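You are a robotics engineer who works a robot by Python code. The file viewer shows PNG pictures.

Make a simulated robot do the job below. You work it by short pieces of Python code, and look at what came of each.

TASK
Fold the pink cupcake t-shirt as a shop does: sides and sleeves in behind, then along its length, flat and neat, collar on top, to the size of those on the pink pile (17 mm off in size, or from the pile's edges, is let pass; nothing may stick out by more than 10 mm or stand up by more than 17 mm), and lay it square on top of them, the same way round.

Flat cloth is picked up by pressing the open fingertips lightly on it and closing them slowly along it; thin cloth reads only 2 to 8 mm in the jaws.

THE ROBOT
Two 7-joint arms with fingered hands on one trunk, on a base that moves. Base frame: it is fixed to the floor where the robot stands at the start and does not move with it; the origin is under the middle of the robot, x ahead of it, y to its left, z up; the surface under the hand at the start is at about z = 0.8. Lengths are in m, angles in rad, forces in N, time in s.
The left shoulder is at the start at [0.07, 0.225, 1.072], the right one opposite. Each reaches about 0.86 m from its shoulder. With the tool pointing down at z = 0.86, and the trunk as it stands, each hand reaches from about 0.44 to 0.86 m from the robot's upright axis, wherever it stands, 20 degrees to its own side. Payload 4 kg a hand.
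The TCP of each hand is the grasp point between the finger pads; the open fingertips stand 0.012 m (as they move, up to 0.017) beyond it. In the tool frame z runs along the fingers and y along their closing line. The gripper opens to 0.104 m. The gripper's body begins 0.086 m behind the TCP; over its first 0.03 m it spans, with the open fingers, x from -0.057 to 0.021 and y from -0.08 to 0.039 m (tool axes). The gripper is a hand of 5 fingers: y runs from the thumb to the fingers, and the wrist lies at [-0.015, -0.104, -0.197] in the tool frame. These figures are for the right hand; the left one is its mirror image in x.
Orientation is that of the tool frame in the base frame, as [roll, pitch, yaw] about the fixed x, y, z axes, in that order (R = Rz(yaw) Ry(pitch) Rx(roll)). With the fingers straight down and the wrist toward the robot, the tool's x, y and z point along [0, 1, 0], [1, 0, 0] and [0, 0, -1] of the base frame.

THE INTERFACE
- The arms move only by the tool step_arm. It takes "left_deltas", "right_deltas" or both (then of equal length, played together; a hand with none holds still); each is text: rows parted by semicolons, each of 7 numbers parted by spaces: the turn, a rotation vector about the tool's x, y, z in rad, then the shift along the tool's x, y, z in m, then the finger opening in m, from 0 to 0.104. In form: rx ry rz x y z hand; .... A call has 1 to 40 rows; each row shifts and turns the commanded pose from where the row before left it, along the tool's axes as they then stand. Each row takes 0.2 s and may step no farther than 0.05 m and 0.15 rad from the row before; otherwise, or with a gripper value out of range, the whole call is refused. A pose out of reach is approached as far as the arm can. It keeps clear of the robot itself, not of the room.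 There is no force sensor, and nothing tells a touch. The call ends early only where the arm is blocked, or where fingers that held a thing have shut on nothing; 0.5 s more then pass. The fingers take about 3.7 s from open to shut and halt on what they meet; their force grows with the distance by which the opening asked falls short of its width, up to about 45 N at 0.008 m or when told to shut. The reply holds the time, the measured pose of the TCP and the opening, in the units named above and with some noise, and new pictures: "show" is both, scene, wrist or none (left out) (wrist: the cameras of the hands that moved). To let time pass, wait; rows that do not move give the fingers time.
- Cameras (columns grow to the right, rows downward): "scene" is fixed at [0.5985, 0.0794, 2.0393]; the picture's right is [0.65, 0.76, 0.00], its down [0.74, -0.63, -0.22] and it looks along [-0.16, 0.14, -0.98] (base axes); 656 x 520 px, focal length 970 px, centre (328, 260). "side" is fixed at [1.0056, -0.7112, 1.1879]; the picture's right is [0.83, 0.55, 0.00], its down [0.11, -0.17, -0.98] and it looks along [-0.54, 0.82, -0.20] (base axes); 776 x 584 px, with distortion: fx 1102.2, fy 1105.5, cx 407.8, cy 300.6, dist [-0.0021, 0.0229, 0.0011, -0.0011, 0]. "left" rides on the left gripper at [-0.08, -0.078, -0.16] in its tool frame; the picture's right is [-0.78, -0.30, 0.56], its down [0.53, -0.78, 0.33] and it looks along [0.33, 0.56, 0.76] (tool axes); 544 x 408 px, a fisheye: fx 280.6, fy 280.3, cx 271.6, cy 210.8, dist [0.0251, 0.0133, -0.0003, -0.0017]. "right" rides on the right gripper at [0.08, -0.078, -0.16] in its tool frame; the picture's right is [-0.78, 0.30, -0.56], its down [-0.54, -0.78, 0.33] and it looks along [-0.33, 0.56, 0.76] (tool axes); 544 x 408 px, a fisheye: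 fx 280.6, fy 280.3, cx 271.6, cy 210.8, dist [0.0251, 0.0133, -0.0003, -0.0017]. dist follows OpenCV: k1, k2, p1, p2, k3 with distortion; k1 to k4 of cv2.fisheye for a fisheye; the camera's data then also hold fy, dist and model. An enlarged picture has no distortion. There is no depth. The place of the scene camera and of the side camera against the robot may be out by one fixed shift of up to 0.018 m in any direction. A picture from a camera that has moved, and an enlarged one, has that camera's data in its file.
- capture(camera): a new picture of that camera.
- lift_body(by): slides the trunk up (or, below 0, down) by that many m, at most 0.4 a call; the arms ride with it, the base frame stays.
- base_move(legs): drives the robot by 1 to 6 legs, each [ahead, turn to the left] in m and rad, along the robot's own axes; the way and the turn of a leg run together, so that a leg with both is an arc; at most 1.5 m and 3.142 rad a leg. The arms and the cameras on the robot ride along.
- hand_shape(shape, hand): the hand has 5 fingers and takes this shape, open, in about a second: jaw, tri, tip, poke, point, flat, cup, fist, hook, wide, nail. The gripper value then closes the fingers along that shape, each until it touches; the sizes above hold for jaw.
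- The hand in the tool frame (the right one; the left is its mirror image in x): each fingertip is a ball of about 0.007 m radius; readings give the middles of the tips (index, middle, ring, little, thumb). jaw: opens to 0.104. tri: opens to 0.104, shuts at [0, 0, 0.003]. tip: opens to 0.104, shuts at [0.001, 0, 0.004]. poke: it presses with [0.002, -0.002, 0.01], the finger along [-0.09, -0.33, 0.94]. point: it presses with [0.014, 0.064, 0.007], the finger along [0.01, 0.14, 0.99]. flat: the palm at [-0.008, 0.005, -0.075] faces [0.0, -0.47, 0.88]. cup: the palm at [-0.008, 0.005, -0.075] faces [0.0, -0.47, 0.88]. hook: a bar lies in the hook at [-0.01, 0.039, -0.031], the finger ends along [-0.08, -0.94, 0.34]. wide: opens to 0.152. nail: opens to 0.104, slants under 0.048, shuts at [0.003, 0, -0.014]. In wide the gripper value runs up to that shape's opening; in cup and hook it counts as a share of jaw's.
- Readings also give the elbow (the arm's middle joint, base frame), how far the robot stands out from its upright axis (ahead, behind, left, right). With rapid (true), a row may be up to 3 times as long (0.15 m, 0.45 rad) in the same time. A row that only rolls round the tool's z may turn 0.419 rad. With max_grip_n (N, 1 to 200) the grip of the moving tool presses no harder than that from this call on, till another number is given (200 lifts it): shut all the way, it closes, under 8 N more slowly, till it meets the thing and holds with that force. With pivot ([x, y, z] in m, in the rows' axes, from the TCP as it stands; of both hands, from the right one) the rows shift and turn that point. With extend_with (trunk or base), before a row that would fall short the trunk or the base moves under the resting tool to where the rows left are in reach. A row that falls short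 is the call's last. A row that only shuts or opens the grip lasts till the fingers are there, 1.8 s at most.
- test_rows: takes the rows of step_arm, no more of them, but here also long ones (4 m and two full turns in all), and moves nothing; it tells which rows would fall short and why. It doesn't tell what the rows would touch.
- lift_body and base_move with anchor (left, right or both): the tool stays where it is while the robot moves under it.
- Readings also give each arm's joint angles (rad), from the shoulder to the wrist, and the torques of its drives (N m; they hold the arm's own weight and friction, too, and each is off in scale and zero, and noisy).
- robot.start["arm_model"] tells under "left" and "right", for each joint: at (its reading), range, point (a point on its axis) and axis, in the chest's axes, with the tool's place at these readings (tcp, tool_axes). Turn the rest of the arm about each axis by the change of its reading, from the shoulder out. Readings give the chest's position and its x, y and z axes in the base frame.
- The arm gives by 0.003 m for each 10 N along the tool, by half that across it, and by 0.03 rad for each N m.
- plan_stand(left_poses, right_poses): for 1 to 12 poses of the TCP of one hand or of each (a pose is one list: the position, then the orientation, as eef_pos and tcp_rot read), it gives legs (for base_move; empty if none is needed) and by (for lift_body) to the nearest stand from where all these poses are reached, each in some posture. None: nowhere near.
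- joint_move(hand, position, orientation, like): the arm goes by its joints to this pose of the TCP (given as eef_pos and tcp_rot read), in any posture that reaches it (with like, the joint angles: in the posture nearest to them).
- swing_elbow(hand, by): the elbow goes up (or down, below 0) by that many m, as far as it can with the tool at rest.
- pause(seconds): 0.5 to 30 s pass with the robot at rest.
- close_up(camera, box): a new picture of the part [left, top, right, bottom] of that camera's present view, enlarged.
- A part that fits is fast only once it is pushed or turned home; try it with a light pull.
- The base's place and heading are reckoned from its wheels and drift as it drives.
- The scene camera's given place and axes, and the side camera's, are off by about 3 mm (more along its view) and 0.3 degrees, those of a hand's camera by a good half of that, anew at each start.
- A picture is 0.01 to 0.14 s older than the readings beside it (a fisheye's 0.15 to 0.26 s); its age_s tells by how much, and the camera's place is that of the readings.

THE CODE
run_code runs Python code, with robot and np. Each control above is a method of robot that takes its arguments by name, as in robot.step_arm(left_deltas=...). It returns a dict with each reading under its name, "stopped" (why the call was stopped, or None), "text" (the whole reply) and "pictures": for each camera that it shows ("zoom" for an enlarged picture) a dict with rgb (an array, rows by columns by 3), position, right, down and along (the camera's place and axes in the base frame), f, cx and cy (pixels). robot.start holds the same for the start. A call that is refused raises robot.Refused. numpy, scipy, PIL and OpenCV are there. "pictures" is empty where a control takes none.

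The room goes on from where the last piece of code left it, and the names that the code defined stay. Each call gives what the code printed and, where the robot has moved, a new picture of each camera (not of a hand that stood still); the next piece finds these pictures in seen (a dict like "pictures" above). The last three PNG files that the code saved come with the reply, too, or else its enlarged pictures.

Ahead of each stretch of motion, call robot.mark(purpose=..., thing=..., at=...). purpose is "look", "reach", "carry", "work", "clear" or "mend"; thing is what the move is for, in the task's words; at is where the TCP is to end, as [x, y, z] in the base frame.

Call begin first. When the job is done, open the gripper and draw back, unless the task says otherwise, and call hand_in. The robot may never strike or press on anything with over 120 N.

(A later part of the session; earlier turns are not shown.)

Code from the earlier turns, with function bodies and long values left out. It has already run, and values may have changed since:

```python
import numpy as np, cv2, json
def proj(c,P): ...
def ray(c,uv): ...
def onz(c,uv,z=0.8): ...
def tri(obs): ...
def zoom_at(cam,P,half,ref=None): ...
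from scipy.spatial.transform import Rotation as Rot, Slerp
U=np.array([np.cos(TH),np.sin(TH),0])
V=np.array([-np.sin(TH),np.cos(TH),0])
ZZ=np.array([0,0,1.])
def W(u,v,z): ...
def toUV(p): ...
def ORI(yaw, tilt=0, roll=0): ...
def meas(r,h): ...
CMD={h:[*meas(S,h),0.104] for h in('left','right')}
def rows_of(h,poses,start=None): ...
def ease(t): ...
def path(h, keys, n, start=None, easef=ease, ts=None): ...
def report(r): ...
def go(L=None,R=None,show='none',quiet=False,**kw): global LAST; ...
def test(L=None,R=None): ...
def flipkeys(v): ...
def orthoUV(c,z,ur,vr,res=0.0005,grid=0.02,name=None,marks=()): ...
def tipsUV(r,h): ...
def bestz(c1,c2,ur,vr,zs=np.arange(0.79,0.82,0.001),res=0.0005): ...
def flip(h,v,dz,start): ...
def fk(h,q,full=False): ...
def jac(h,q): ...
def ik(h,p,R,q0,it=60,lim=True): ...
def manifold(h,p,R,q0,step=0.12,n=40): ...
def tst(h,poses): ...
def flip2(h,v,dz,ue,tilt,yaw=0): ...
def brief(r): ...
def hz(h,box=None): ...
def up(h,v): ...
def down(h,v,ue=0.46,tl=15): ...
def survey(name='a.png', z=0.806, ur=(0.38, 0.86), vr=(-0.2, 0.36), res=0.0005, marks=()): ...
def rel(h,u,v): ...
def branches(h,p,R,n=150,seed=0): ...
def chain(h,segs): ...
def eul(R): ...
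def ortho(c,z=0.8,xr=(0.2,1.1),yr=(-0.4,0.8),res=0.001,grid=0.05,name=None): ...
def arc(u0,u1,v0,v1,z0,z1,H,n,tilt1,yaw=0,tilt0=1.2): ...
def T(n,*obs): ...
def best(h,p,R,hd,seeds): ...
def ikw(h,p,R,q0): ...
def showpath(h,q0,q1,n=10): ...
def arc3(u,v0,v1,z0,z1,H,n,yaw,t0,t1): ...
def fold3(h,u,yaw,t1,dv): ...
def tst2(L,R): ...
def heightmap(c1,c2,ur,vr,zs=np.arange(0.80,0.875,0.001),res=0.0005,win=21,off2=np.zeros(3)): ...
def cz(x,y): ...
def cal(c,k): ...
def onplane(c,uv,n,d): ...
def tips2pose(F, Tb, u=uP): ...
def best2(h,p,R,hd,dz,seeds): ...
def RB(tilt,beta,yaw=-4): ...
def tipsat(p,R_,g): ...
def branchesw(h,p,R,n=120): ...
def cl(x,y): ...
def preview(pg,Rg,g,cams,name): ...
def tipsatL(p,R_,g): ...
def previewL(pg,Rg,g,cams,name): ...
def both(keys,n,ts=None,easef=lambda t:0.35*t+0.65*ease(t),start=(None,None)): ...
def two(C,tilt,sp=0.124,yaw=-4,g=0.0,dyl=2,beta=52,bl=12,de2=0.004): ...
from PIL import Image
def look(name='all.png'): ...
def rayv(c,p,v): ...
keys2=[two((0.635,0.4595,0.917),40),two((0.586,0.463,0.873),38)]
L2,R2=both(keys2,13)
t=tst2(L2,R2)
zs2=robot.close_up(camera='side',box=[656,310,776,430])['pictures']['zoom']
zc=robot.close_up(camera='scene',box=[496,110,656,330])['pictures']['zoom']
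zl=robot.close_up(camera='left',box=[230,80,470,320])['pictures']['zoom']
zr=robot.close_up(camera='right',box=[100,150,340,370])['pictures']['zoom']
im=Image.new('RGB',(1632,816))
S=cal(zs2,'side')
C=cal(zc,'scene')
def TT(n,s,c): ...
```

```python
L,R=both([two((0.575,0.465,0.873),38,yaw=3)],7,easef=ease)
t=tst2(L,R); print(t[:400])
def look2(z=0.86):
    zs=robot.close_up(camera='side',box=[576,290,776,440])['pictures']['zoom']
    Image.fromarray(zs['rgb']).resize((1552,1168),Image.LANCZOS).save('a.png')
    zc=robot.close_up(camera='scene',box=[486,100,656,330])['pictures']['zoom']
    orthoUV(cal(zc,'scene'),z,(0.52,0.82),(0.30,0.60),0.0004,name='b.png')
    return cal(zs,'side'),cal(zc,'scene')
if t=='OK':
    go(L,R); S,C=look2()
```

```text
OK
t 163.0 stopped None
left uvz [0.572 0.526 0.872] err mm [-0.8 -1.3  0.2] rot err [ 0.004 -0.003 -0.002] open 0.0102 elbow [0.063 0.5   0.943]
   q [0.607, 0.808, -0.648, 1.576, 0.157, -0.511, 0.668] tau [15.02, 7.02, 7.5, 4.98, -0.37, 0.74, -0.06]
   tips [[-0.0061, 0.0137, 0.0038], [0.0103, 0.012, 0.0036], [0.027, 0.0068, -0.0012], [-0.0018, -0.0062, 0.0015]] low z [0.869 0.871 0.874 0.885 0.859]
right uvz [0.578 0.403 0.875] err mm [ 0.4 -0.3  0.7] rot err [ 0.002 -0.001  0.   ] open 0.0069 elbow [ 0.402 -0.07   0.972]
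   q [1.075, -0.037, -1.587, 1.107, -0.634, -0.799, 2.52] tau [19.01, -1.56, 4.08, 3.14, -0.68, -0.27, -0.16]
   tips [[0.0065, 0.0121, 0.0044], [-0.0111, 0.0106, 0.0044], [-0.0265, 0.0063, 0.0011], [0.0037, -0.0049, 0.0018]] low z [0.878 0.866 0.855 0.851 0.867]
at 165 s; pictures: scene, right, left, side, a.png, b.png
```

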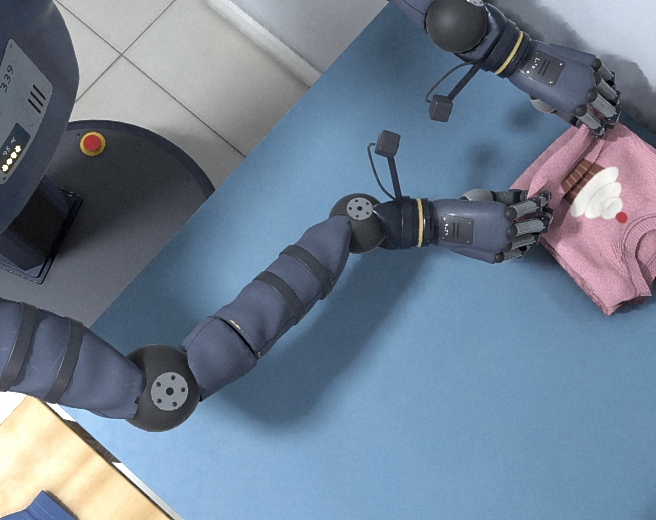

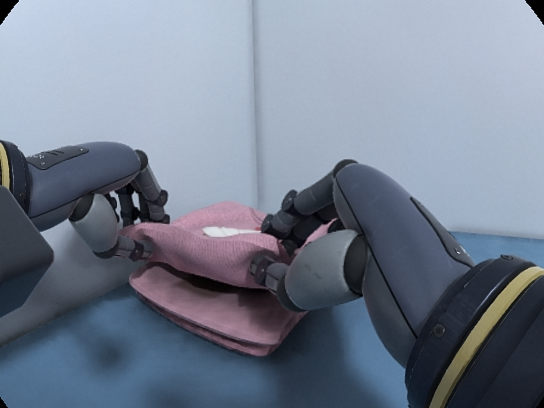

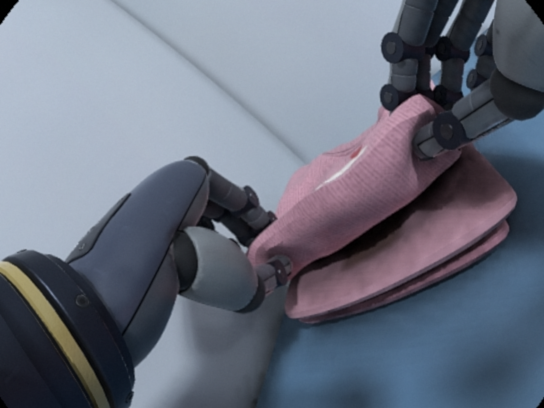

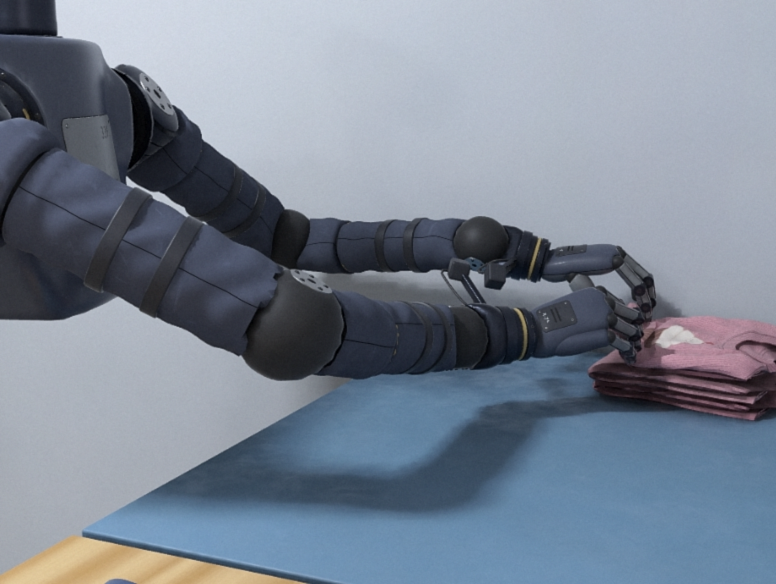

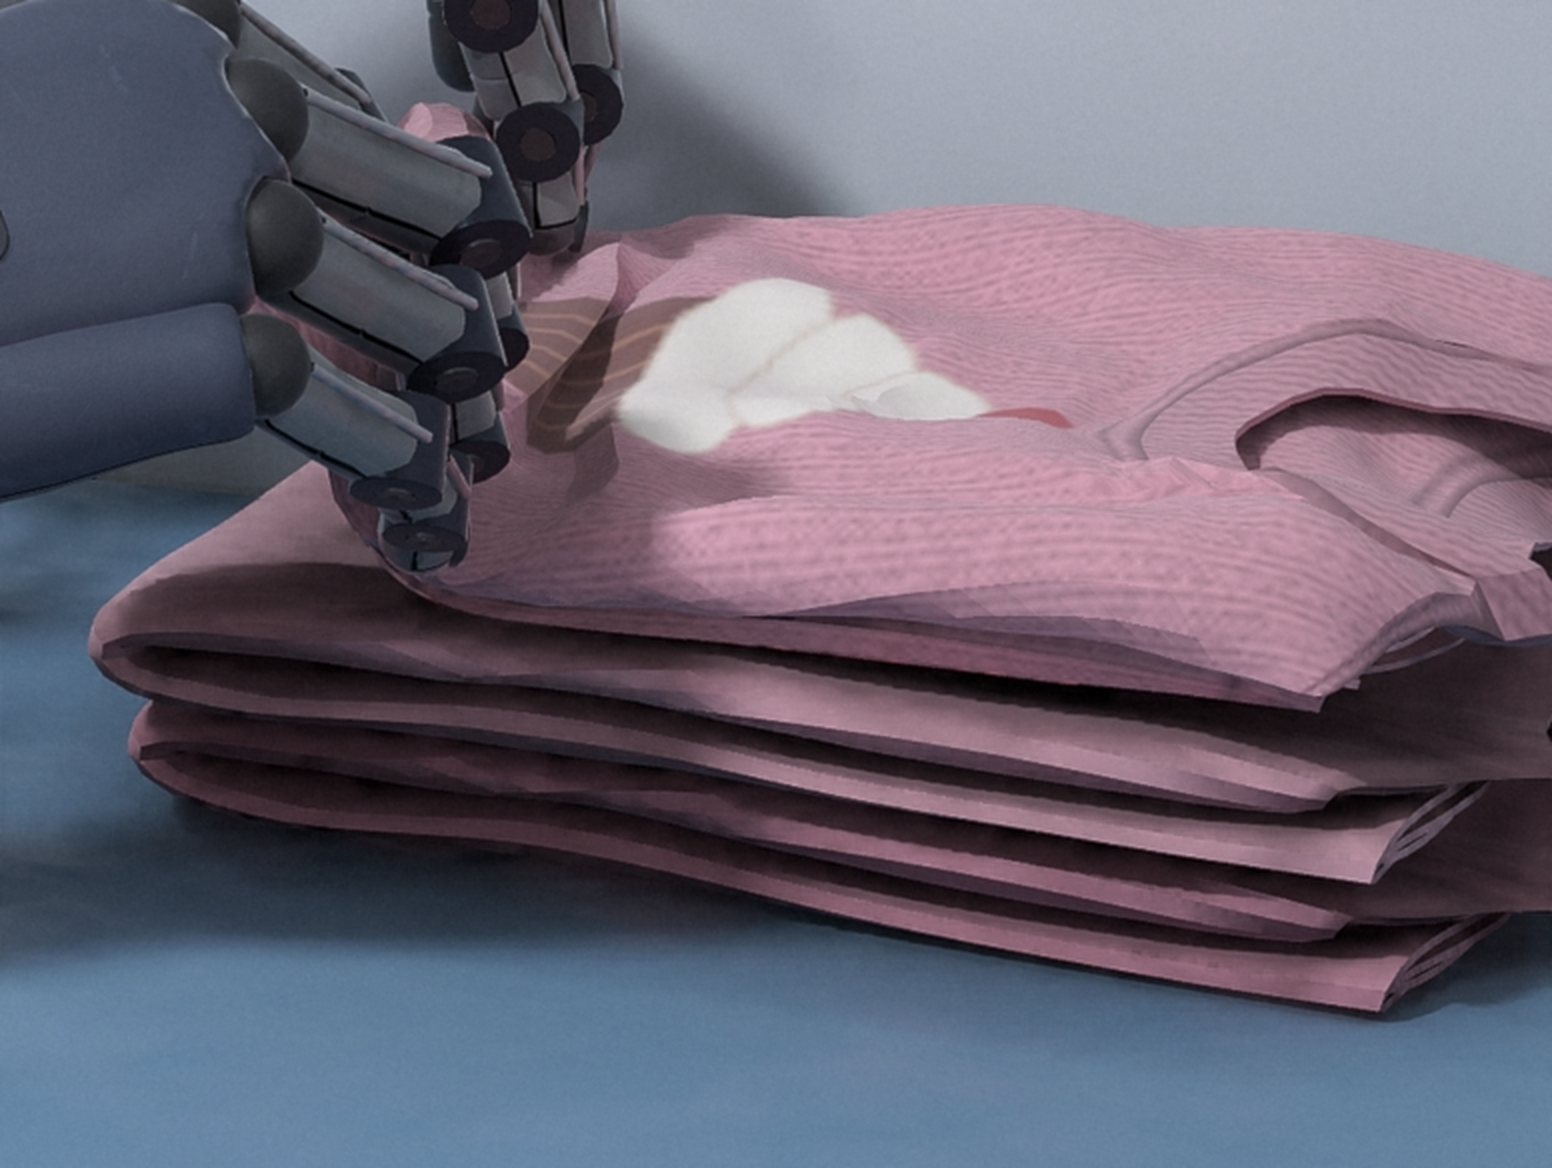

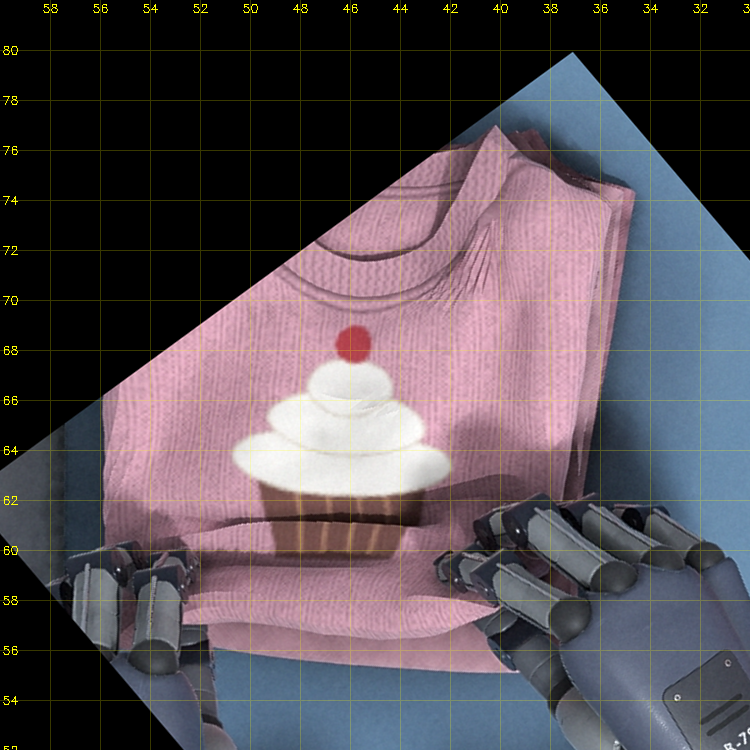

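```python
print({k:(np.round(toUV(v[0]),3), v[2]) for k,v in CMD.items()})
def sh(h,d,g,R=None):
    p,R0,_=CMD[h]; return (p+U*d[0]+V*d[1]+ZZ*d[2], R0 if R is None else R, g)
seq=[((0,0,0.000),0.018),((-0.001,0,0.000),0.024),((-0.001,0,0.001),0.030),((-0.002,0,0.001),0.036),((-0.003,0,0.002),0.042),((-0.005,0,0.003),0.048),((-0.008,0,0.004),0.054),((-0.012,0,0.006),0.060),
     ((-0.018,0,0.010),0.064),((-0.025,0,0.018),0.064),((-0.031,0,0.030),0.064),((-0.035,0,0.044),0.064),((-0.037,0,0.056),0.064),((-0.038,0,0.063),0.064),((-0.038,0,0.065),0.064)]
L=[sh('left',d,g) for d,g in seq]; R=[sh('right',d,g) for d,g in seq]
t=tst2(L,R); print(t[:400])
if t=='OK':
    robot.mark(purpose='clear',thing='pink cupcake t-shirt',at=[float(x) for x in (L[-1][0]+R[-1][0])/2])
    go(L,R); S,C=look2()
```

```text
{'left': (array([0.573, 0.527, 0.871]), 0.0), 'right': (array([0.577, 0.403, 0.875]), 0.0)}
OK
t 174.8 stopped None
left uvz [0.534 0.526 0.936] err mm [-0.9 -1.  -0.1] rot err [ 0.004 -0.003 -0.002] open 0.0627 elbow [0.031 0.528 0.978]
   q [0.616, 0.97, -0.607, 1.792, 0.298, -0.639, 0.668] tau [13.67, 7.88, 7.77, 4.09, -0.5, 0.87, 0.0]
   tips [[-0.0067, 0.0388, 0.0034], [0.0114, 0.0392, 0.0046], [0.0277, 0.039, 0.0014], [0.0012, -0.0409, 0.0026]] low z [0.949 0.952 0.957 0.971 0.902]
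right uvz [0.539 0.403 0.94 ] err mm [ 0.2 -0.2  0.1] rot err [ 0.002 -0.001  0.   ] open 0.0648 elbow [ 0.416 -0.078  0.99 ]
   q [1.134, 0.003, -1.539, 1.361, -0.452, -0.953, 2.302] tau [19.61, -2.34, 5.86, 3.67, -0.99, 0.21, -0.08]
   tips [[0.0053, 0.04, 0.0049], [-0.0113, 0.0396, 0.004], [-0.0278, 0.04, 0.0003], [0.0004, -0.04, 0.0032]] low z [0.958 0.948 0.94  0.937 0.907]
at 175 s; pictures: scene, right, left, side, a.png, b.png
```

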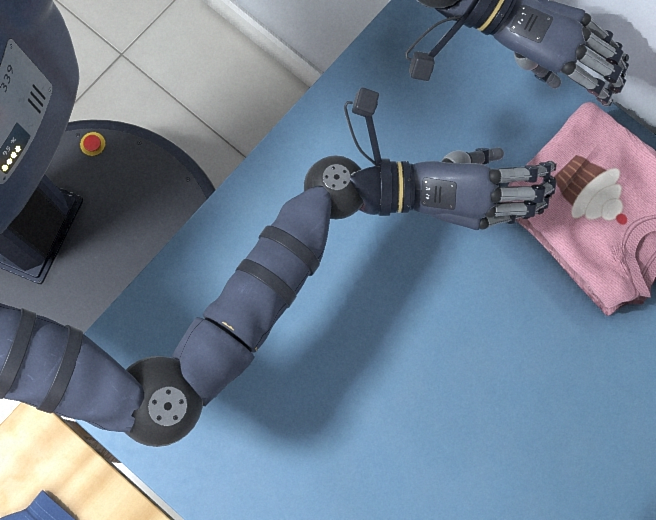

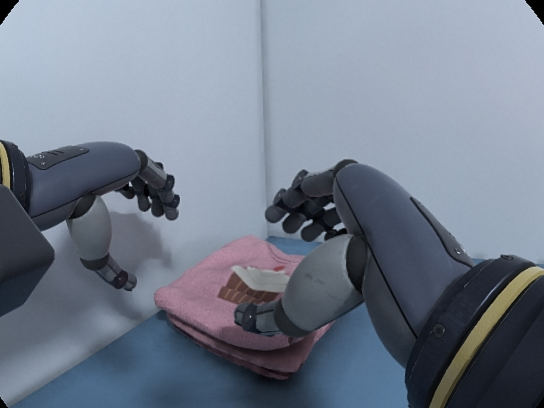

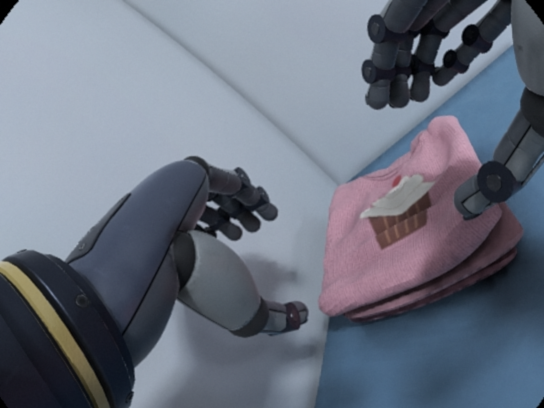

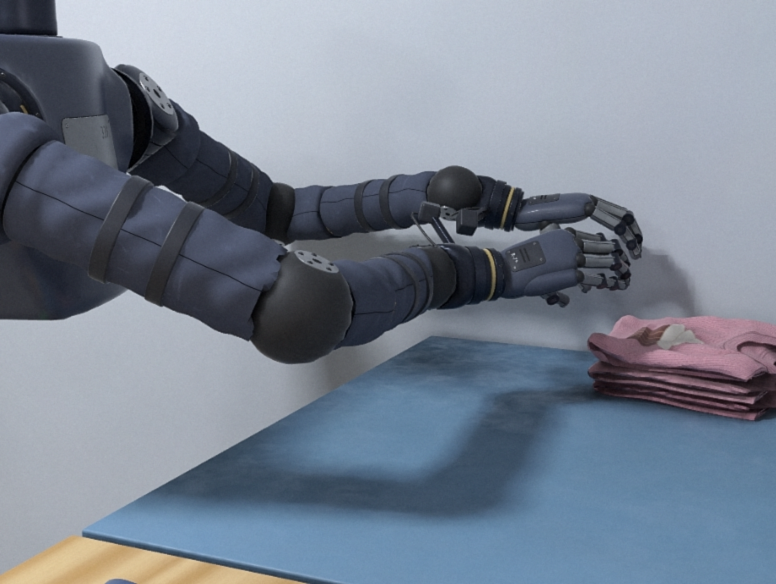

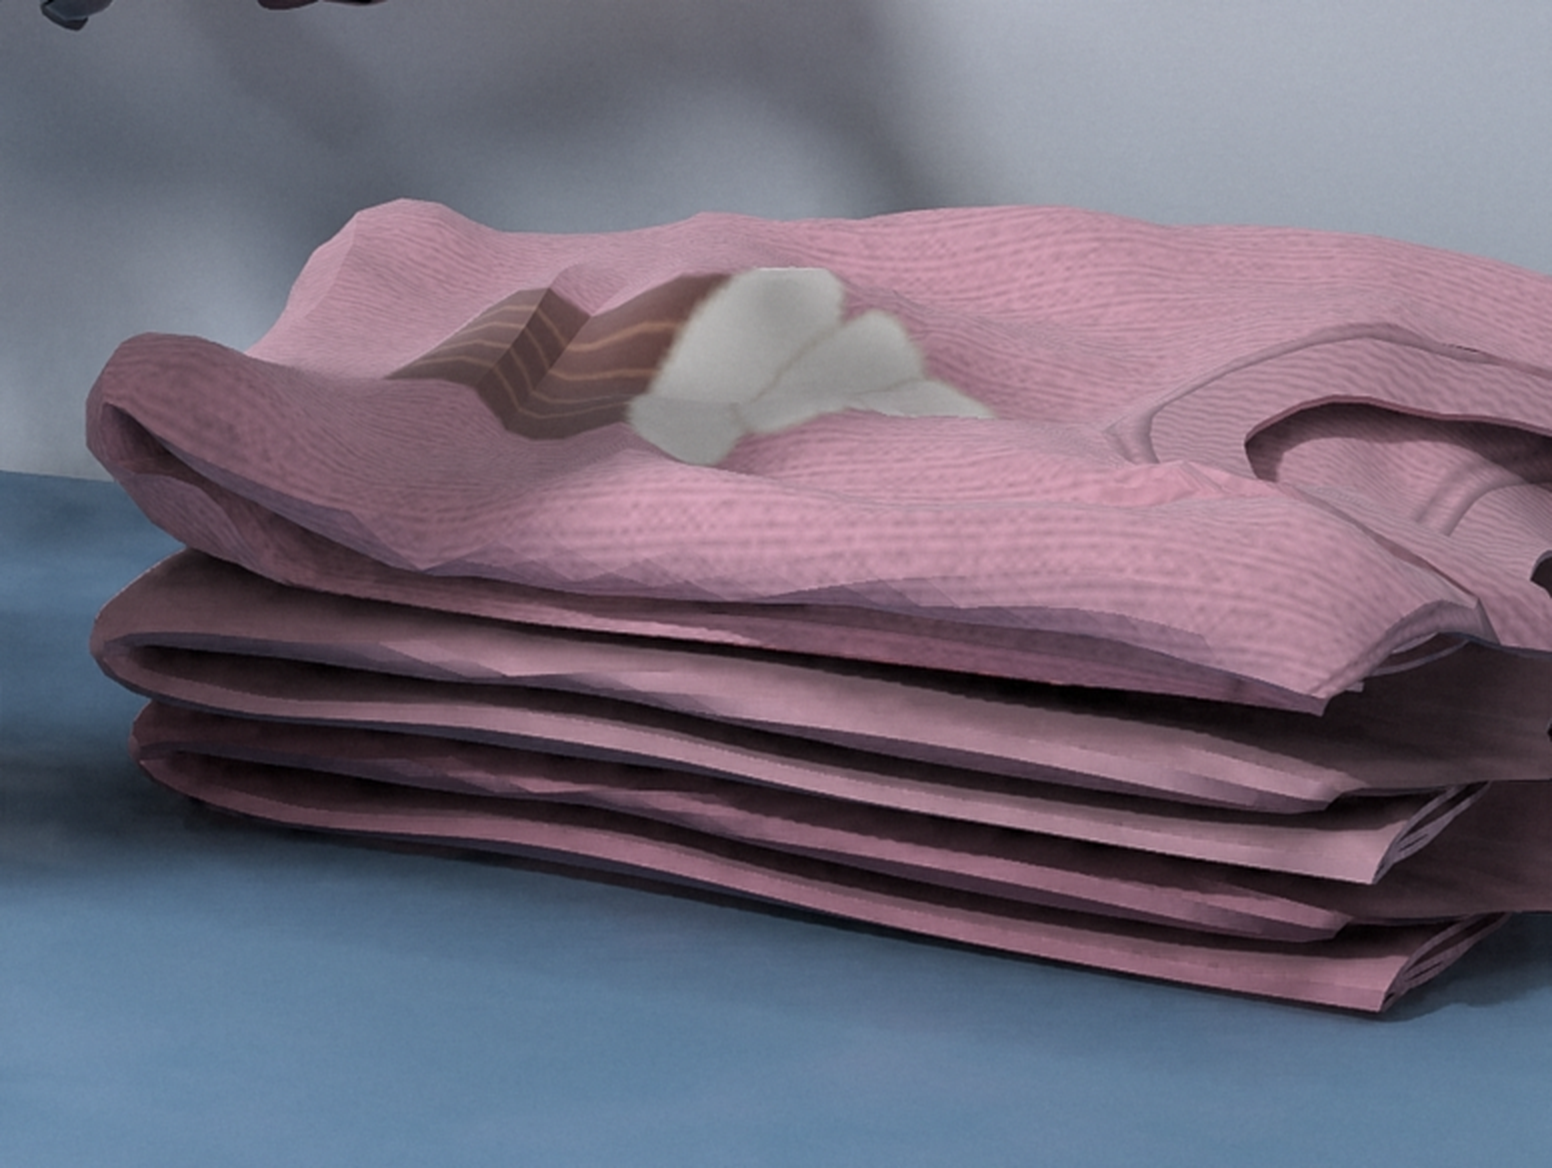

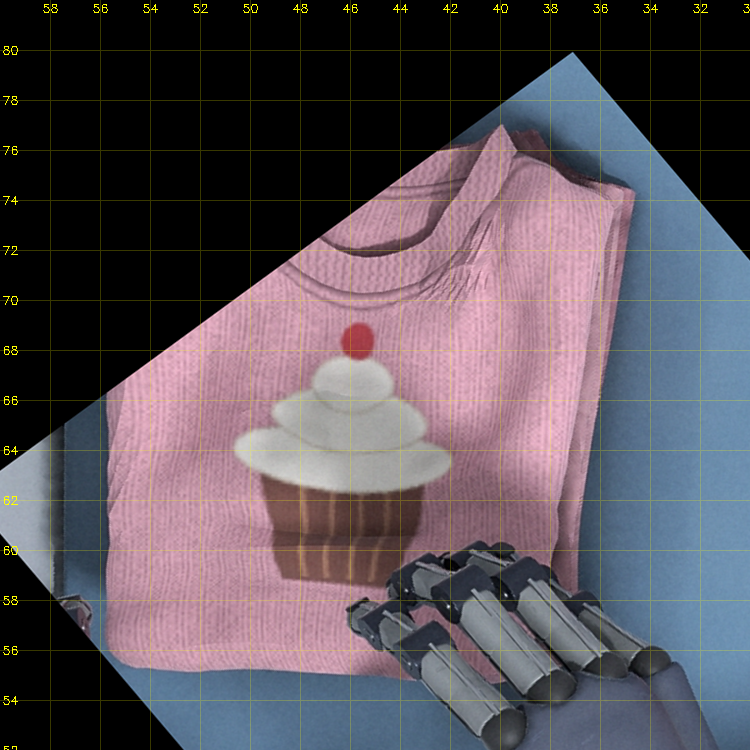

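```python
zl=robot.close_up(camera='left',box=[300,105,535,335])['pictures']['zoom']
zr=robot.close_up(camera='right',box=[145,215,345,390])['pictures']['zoom']
Image.fromarray(zl['rgb']).resize((1088,1088),Image.LANCZOS).save('a.png'); Image.fromarray(zr['rgb']).resize((1088,1088),Image.LANCZOS).save('b.png')
a=orthoUV(zl,0.865,(0.52,0.82),(0.32,0.60),0.0004); b=orthoUV(zr,0.865,(0.52,0.82),(0.32,0.60),0.0004)
Image.fromarray(np.hstack([a,b])).save('c.png')
print(toUV(zl['position']),toUV(zr['position']))
for n,p,v in [('R corner top',(150,335),0.39),('L corner top',(405,200),0.545),('L mid',(1000,207),0.53),('L far',(1280,228),0.52),('cream L',(800,268),0.50),('collar L',(1370,325),0.485),('R mid',(800,500),0.39),('R far',(1280,495),0.385)]:
    print(n,rayv(S,(p[0]/2,p[1]/2),v))
```

```text
[0.397 0.403 0.998] [0.384 0.318 1.02 ]
R corner top [0.557 0.39  0.879]
L corner top [0.561 0.545 0.869]
L mid [0.662 0.53  0.88 ]
L far [0.707 0.52  0.883]
cream L [0.636 0.5   0.873]
collar L [0.726 0.485 0.876]
R mid [0.657 0.39  0.863]
R far [0.726 0.385 0.872]
at 175 s; pictures: a.png, b.png, c.png
```

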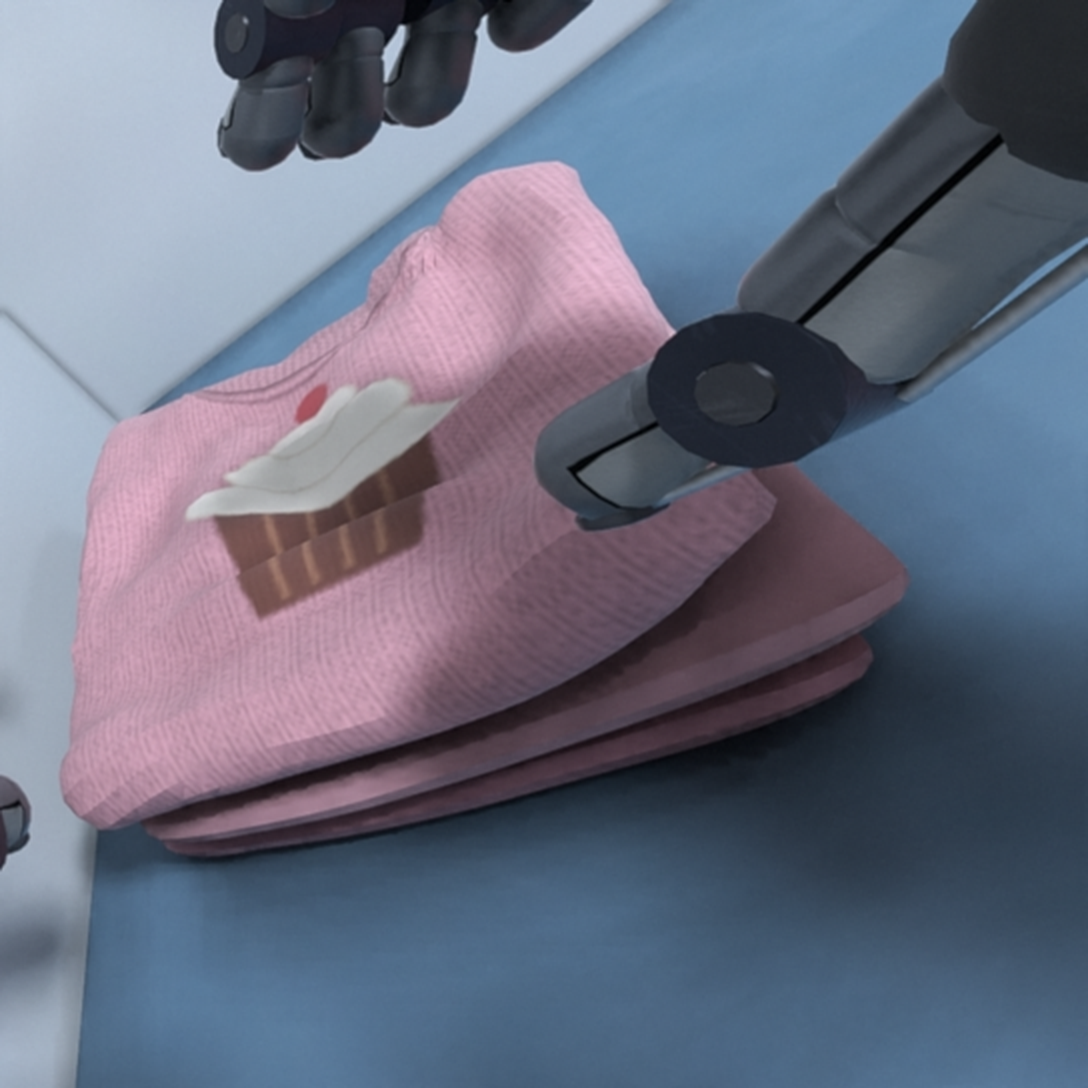

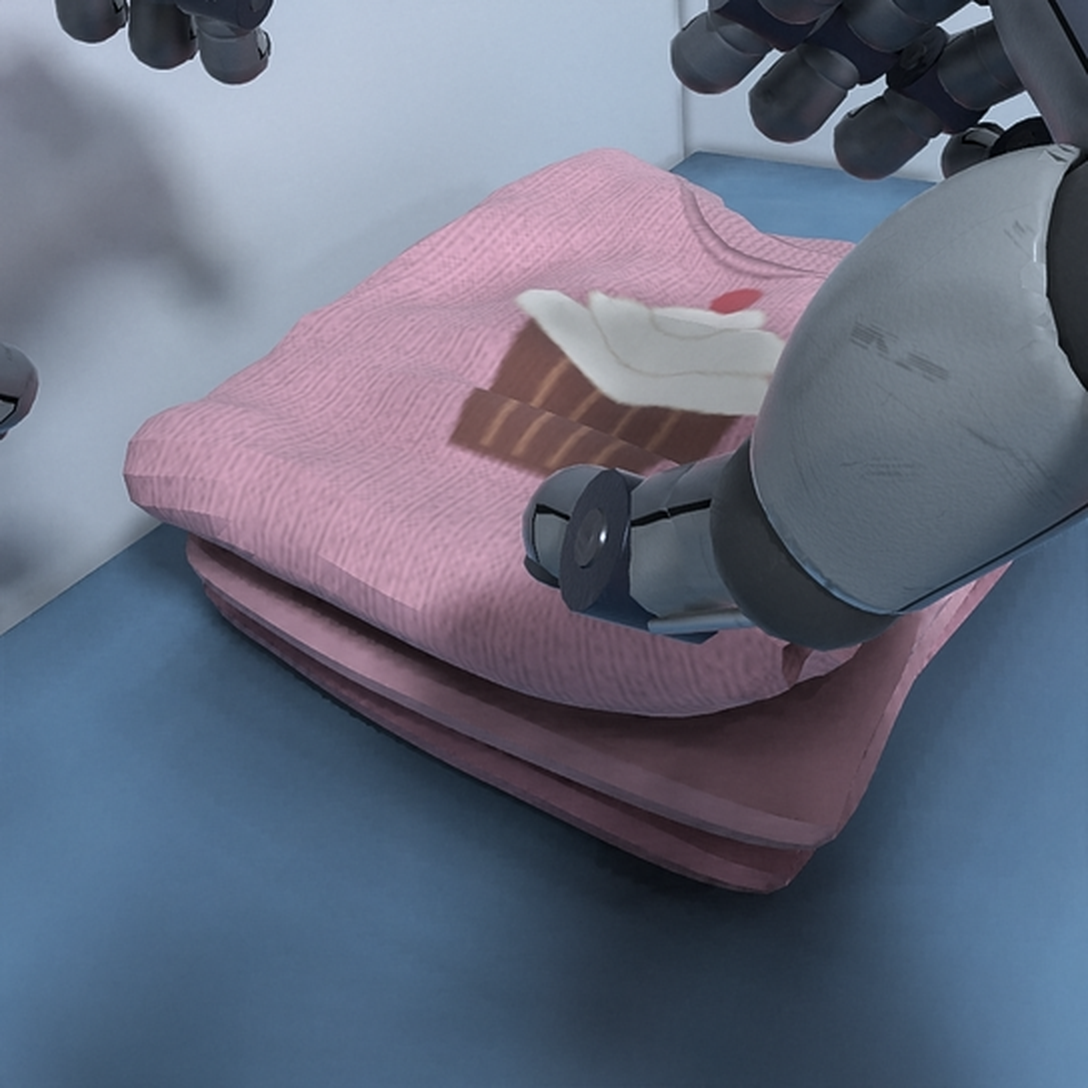

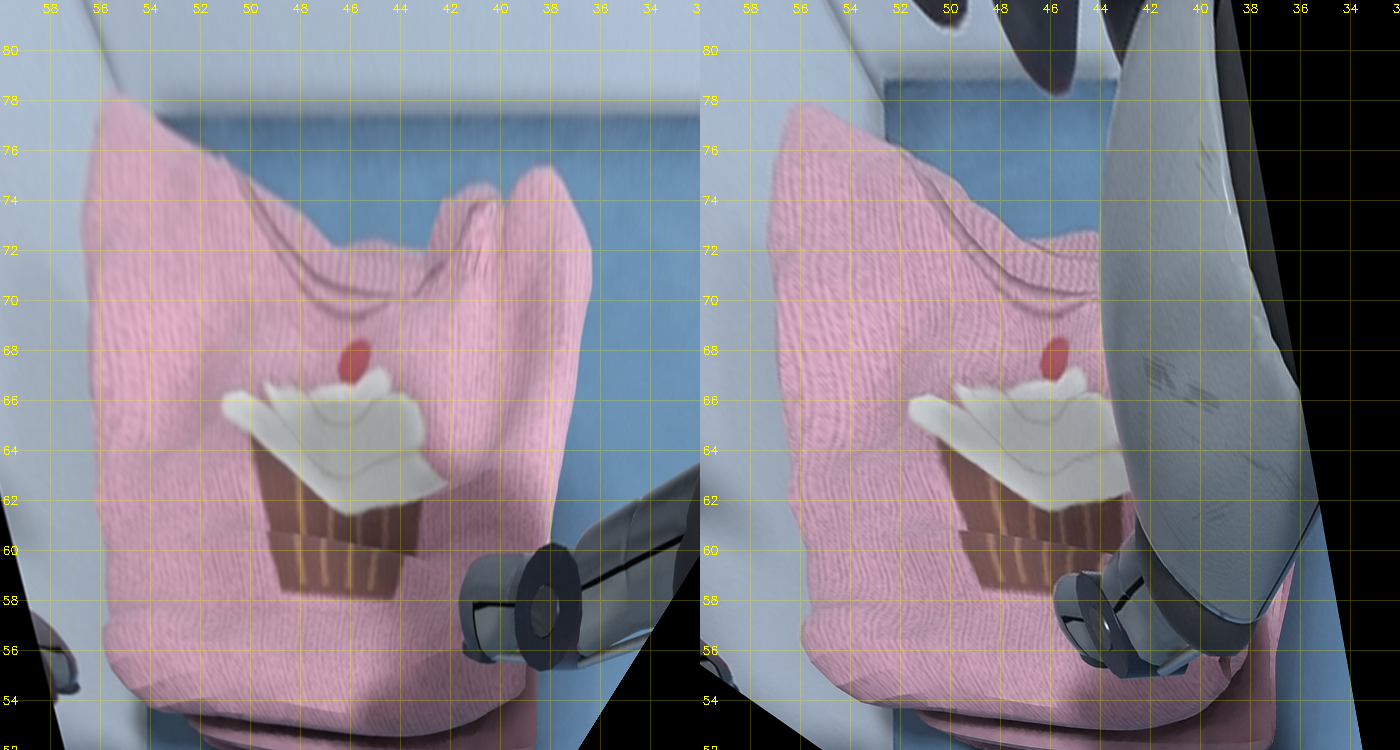

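```python
Lk=(W(0.60,0.503,0.94),ORI(-4,28),0.064)
pR,RR,_=CMD['right']
Rk=(W(0.48,0.20,0.98),Rot.from_euler('z',np.radians(8)).as_matrix()@RB(30,30,yaw=20),0.064)
L=path('left',[Lk],10,easef=lambda t:ease(np.clip((t-0.15)/0.85,0,1))); R=path('right',[Rk],10)
t=tst2(L,R); print(t[:400])
cd=[np.linalg.norm((l[0]+l[1]@np.array([-0.08,-0.078,-0.16]))-(r[0]+r[1]@np.array([0.08,-0.078,-0.16]))) for l,r in zip(L,R)]; print(np.round(cd,3))
print('cam R',toUV(Rk[0]+Rk[1]@np.array([0.08,-0.078,-0.16])),'axis',toUV(Rk[1]@np.array([-0.33,0.56,0.76])))
# the presses that follow
for (u,v,yaw) in [(0.685,0.503,-4),(0.675,0.405,-6),(0.56,0.41,-6)]:
    Lp=path('left',[(W(u,v,0.795),ORI(yaw,26),0.064)],12,start=L[-1]); print(u,v,tst2(L+Lp,R+[R[-1]]*12)[:300])
```

```text
OK
[0.095 0.112 0.139 0.172 0.208 0.245 0.28  0.309 0.329 0.337]
cam R [0.347 0.117 1.096] axis [ 0.747  0.504 -0.433]
0.685 0.503 OK
0.675 0.405 OK
0.56 0.41 OK
at 175 s; pictures: scene, side
```

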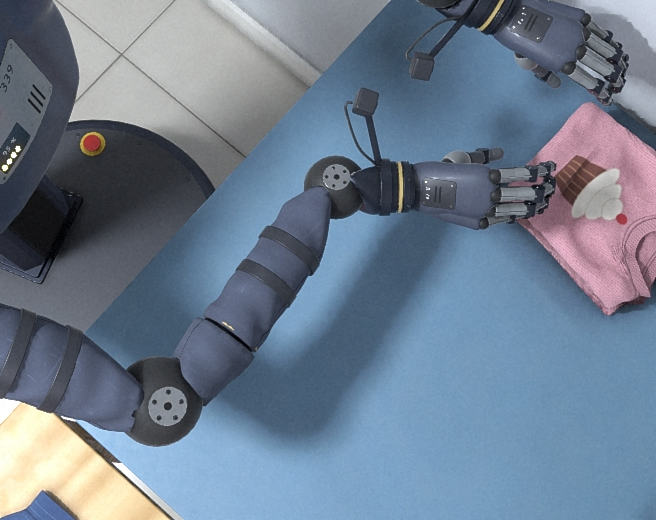

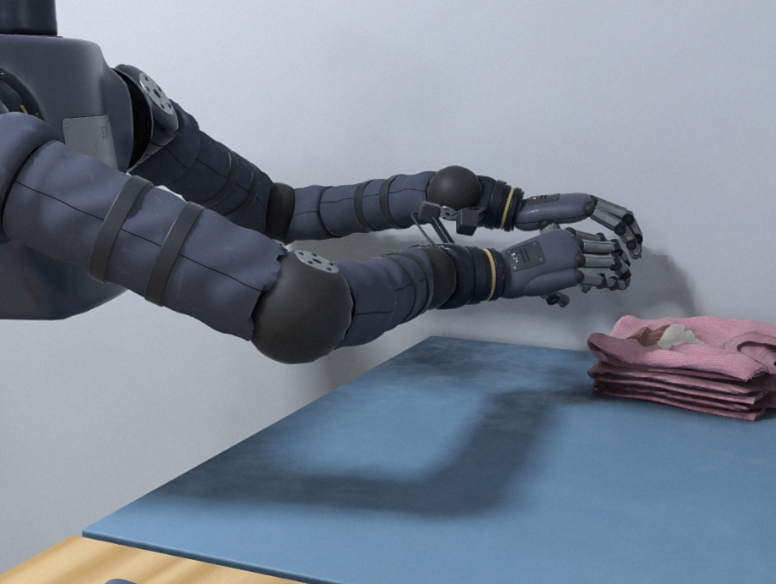

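```python
Rk=(W(0.485,0.19,0.97),RB(32,25,yaw=4),0.064)
R=path('right',[Rk],10)
t=tst2(L,R); print(t[:400])
cd=[np.linalg.norm((l[0]+l[1]@np.array([-0.08,-0.078,-0.16]))-(r[0]+r[1]@np.array([0.08,-0.078,-0.16]))) for l,r in zip(L,R)]; print(np.round(cd,3))
if t=='OK' and min(cd)>0.085:
    robot.mark(purpose='reach',thing='pink cupcake t-shirt',at=[float(x) for x in W(0.685,0.503,0.80)])
    go(L,R)
    r=robot.hand_shape(shape='flat',hand='left'); print(r['text'][:1500]); LAST=r
    zs=robot.close_up(camera='side',box=[500,150,776,440])['pictures']['zoom']; Image.fromarray(zs['rgb']).resize((1552,1168),Image.LANCZOS).save('a.png')
```

```text
OK
[0.093 0.106 0.126 0.151 0.18  0.209 0.237 0.26  0.276 0.282]
t 177.2 stopped None
left uvz [0.6   0.502 0.94 ] err mm [-0.4 -1.   0. ] rot err [ 0.003 -0.003 -0.001] open 0.0627 elbow [0.108 0.53  1.029]
   q [1.061, 0.88, -0.951, 1.389, 1.23, -0.581, -0.012] tau [16.86, 4.46, 7.8, 4.03, 0.0, 1.13, 0.05]
   tips [[-0.0067, 0.0388, 0.0034], [0.0114, 0.0392, 0.0046], [0.0277, 0.039, 0.0014], [0.0012, -0.0409, 0.0026]] low z [0.948 0.947 0.95  0.963 0.912]
right uvz [0.485 0.19  0.97 ] err mm [ 0.2 -0.3  0. ] rot err [-0.002  0.004 -0.001] open 0.0648 elbow [ 0.453 -0.196  1.029]
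   q [1.246, 0.38, -1.515, 2.189, 0.0, -1.702, 1.873] tau [15.61, 0.15, 5.51, 2.03, -0.95, 0.36, -0.11]
   tips [[0.0053, 0.04, 0.0049], [-0.0113, 0.0396, 0.004], [-0.0278, 0.04, 0.0003], [0.0004, -0.04, 0.0032]] low z [0.982 0.977 0.974 0.979 0.939]
t: 178.1
left_eef_pos: [0.51, 0.5917, 0.9398]
left_tcp_rot: [2.655, 0.003, 1.663]
left_opening: 0.096
left_shape: flat
left_fingertips: [[-0.0121, 0.0937, -0.0225], [0.0103, 0.1041, -0.0188], [0.0324, 0.0931, -0.0192], [0.0537, 0.0728, -0.0325], [-0.0435, 0.0548, -0.0475]]
left_joint angles: [1.058, 0.881, -0.951, 1.393, 1.227, -0.579, -0.007]
left_joint torques: [17.15, 4.32, 8.12, 3.53, 0.1, 1.28, 0.0]
left_elbow: [0.02, 0.541, 1.029]
right_eef_pos: [0.4481, 0.2658, 0.97]
right_tcp_rot: [2.535, -0.37, 2.049]
right_opening: 0.0648
right_shape: jaw
right_fingertips: [[0.0053, 0.04, 0.0049], [-0.0113, 0.0396, 0.004], [-0.0278, 0.04, 0.0003], [-0.0423, 0.0404, -0.0123], [0.0004, -0.04, 0.0032]]
right_joint angles: [1.246, 0.38, -1.515, 2.189, 0.0, -1.702, 1.873]
right_joint torques: [17.28, 0.63, 5.25, 2.44, -1.08, 0.33, -0.14]
right_elbow: [0.479, -0.12, 1.029]
trunk travel left (down, up): [-0.623, 0.317]
robot x, y, heading: [-0.0004, 0.0024, 0.485]
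stands out: [0.82, 0.27, 0.54, 0.39]
chest position: [0.0001, 0.0002, 1.1281]
chest axes: [[0.8851, 0.4654, -0.0001], [-0.4654, 0.8851, -0.0001], [0.0001, 0.0002, 1.0]]
at 178 s; pictures: scene, right, left, side, a.png
```

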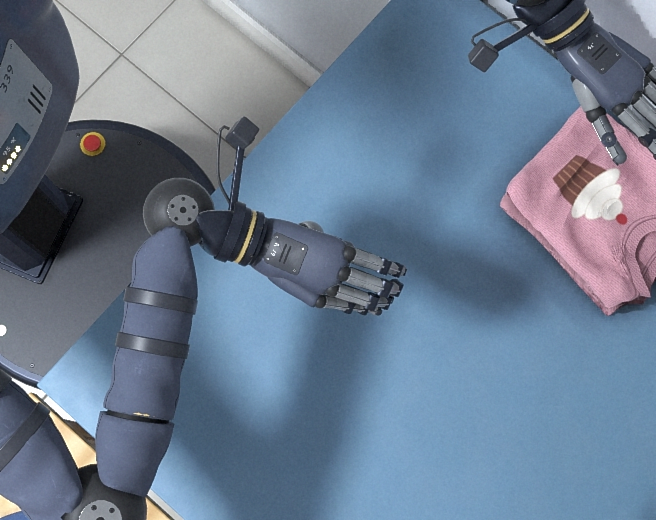

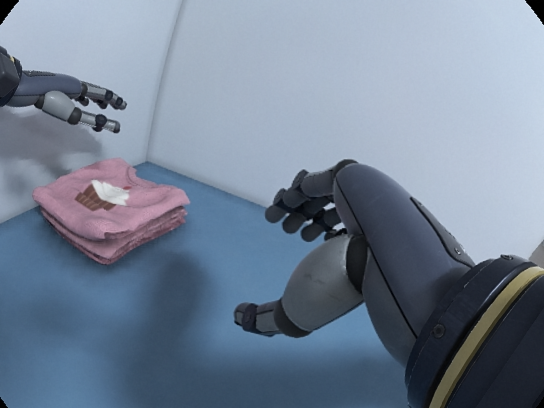

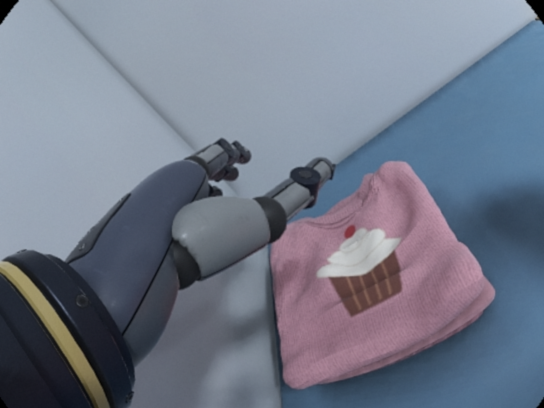

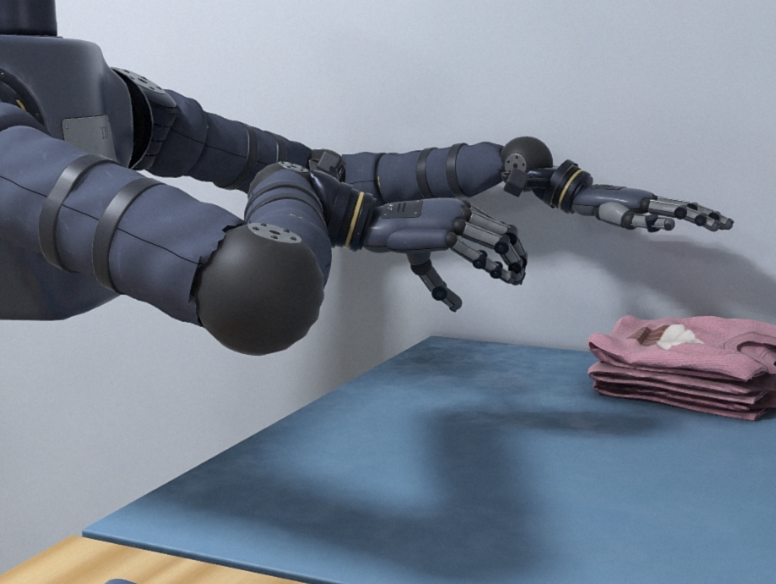

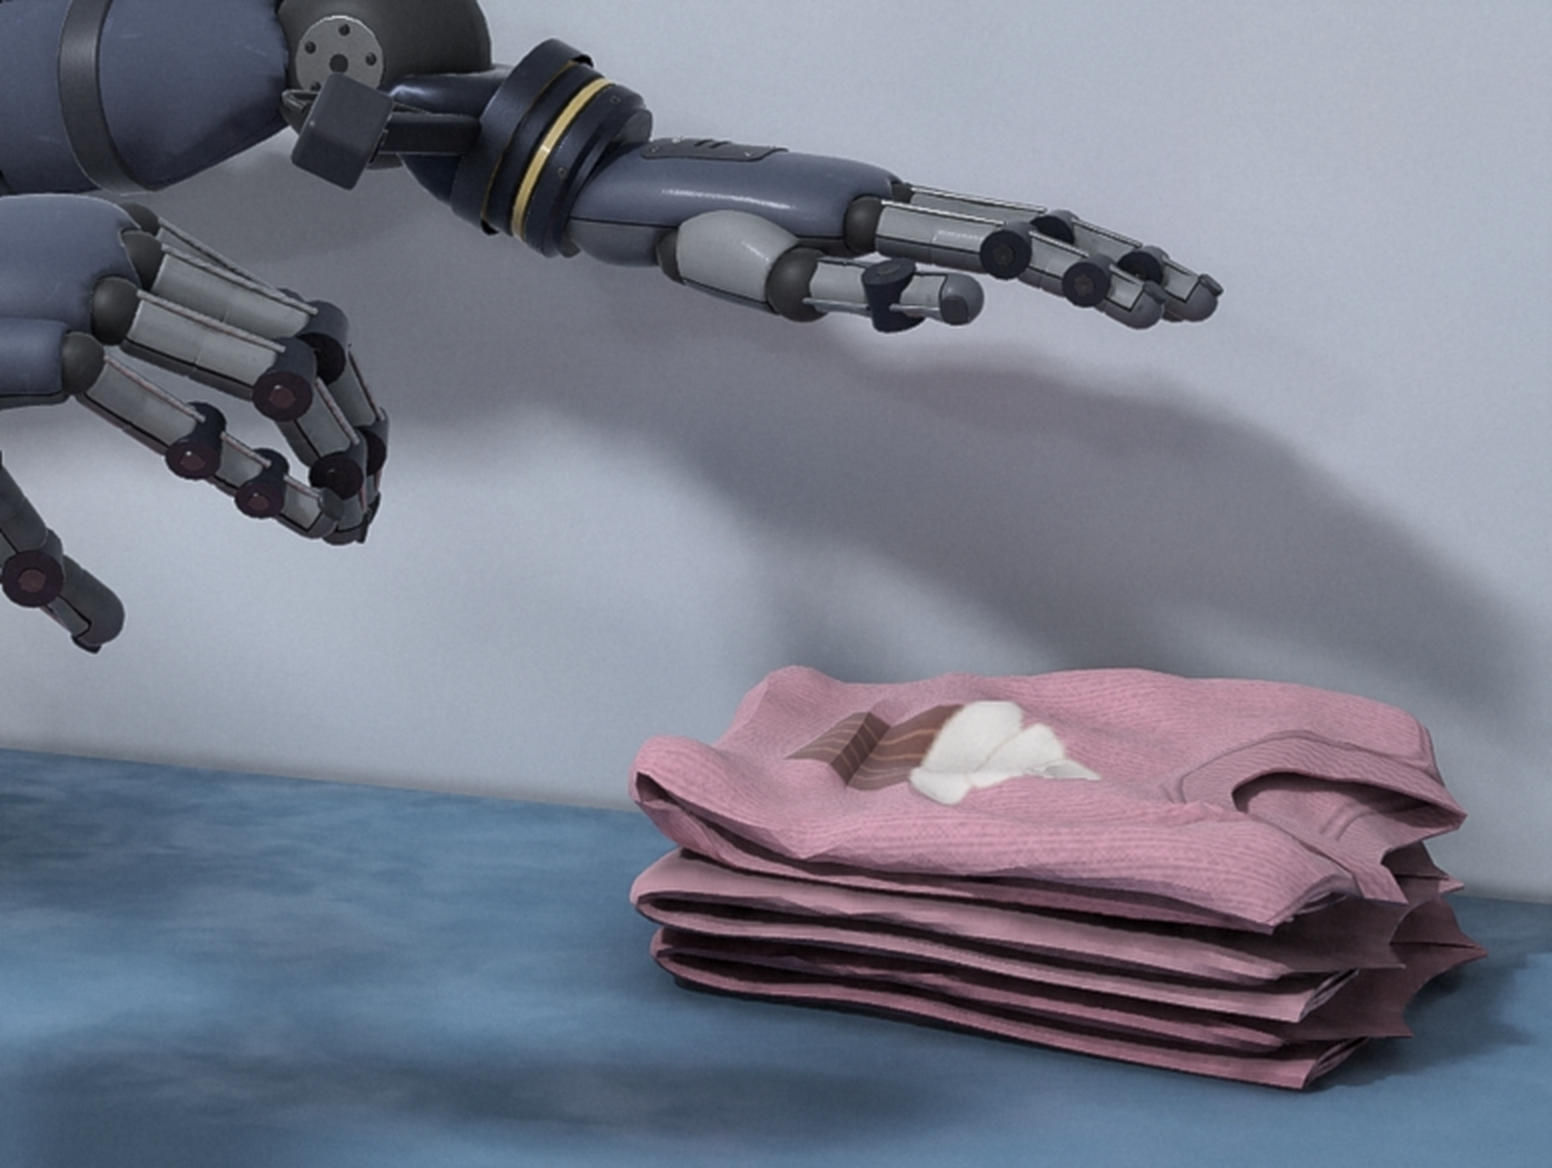

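```python
CMD['left'][2]=0.104
zl0=robot.close_up(camera='left',box=[255,150,505,400])['pictures']['zoom']; zr0=robot.close_up(camera='right',box=[20,140,200,280])['pictures']['zoom']
a=orthoUV(zl0,0.865,(0.52,0.82),(0.32,0.60),0.0004); b=orthoUV(zr0,0.865,(0.52,0.82),(0.32,0.60),0.0004)
Image.fromarray(np.hstack([a,b])).save('c.png')
Rp=ORI(-4,30)
L=path('left',[(W(0.69,0.503,0.875),Rp,0.104),(W(0.712,0.502,0.83),Rp,0.104),(W(0.713,0.502,0.80),Rp,0.104)],13,easef=lambda t:1-(1-ease(t))**1.3)
t=tst('left',L); print(t[:300])
def sidez(name='a.png'):
    zs=robot.close_up(camera='side',box=[556,270,776,435])['pictures']['zoom']; Image.fromarray(zs['rgb']).resize((1552,1168),Image.LANCZOS).save(name); return cal(zs,'side')
if t=='OK':
    robot.mark(purpose='work',thing='pink cupcake t-shirt',at=[float(x) for x in L[-1][0]])
    go(L,None); S=sidez()
```

```text
OK
t 181.3 stopped None
left uvz [0.712 0.5   0.799] err mm [-1.2 -1.5 -0.5] rot err [ 0.003 -0.006 -0.002] open 0.096 elbow [0.263 0.392 1.013]
   q [1.155, 0.225, -0.586, 0.187, 1.843, -0.511, -1.365] tau [22.16, 0.54, 2.35, 6.69, 0.74, 0.17, -0.01]
   tips [[-0.0121, 0.0962, -0.0246], [0.0103, 0.1074, -0.02], [0.0333, 0.0976, -0.0238], [-0.0407, 0.0565, -0.047]] low z [0.862 0.863 0.862 0.862 0.862]
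right uvz [0.485 0.19  0.97 ] err mm [ 0.2 -0.1  0. ] rot err [-0.002  0.005 -0.001] open 0.0648 elbow [ 0.453 -0.196  1.029]
   q [1.246, 0.38, -1.517, 2.189, -0.002, -1.7, 1.874] tau [15.84, 0.48, 5.52, 2.77, -1.08, 0.22, -0.13]
   tips [[0.0053, 0.04, 0.0049], [-0.0113, 0.0396, 0.004], [-0.0278, 0.04, 0.0003], [0.0004, -0.04, 0.0032]] low z [0.982 0.977 0.974 0.979 0.939]
at 181 s; pictures: scene, left, side, c.png, a.png
```

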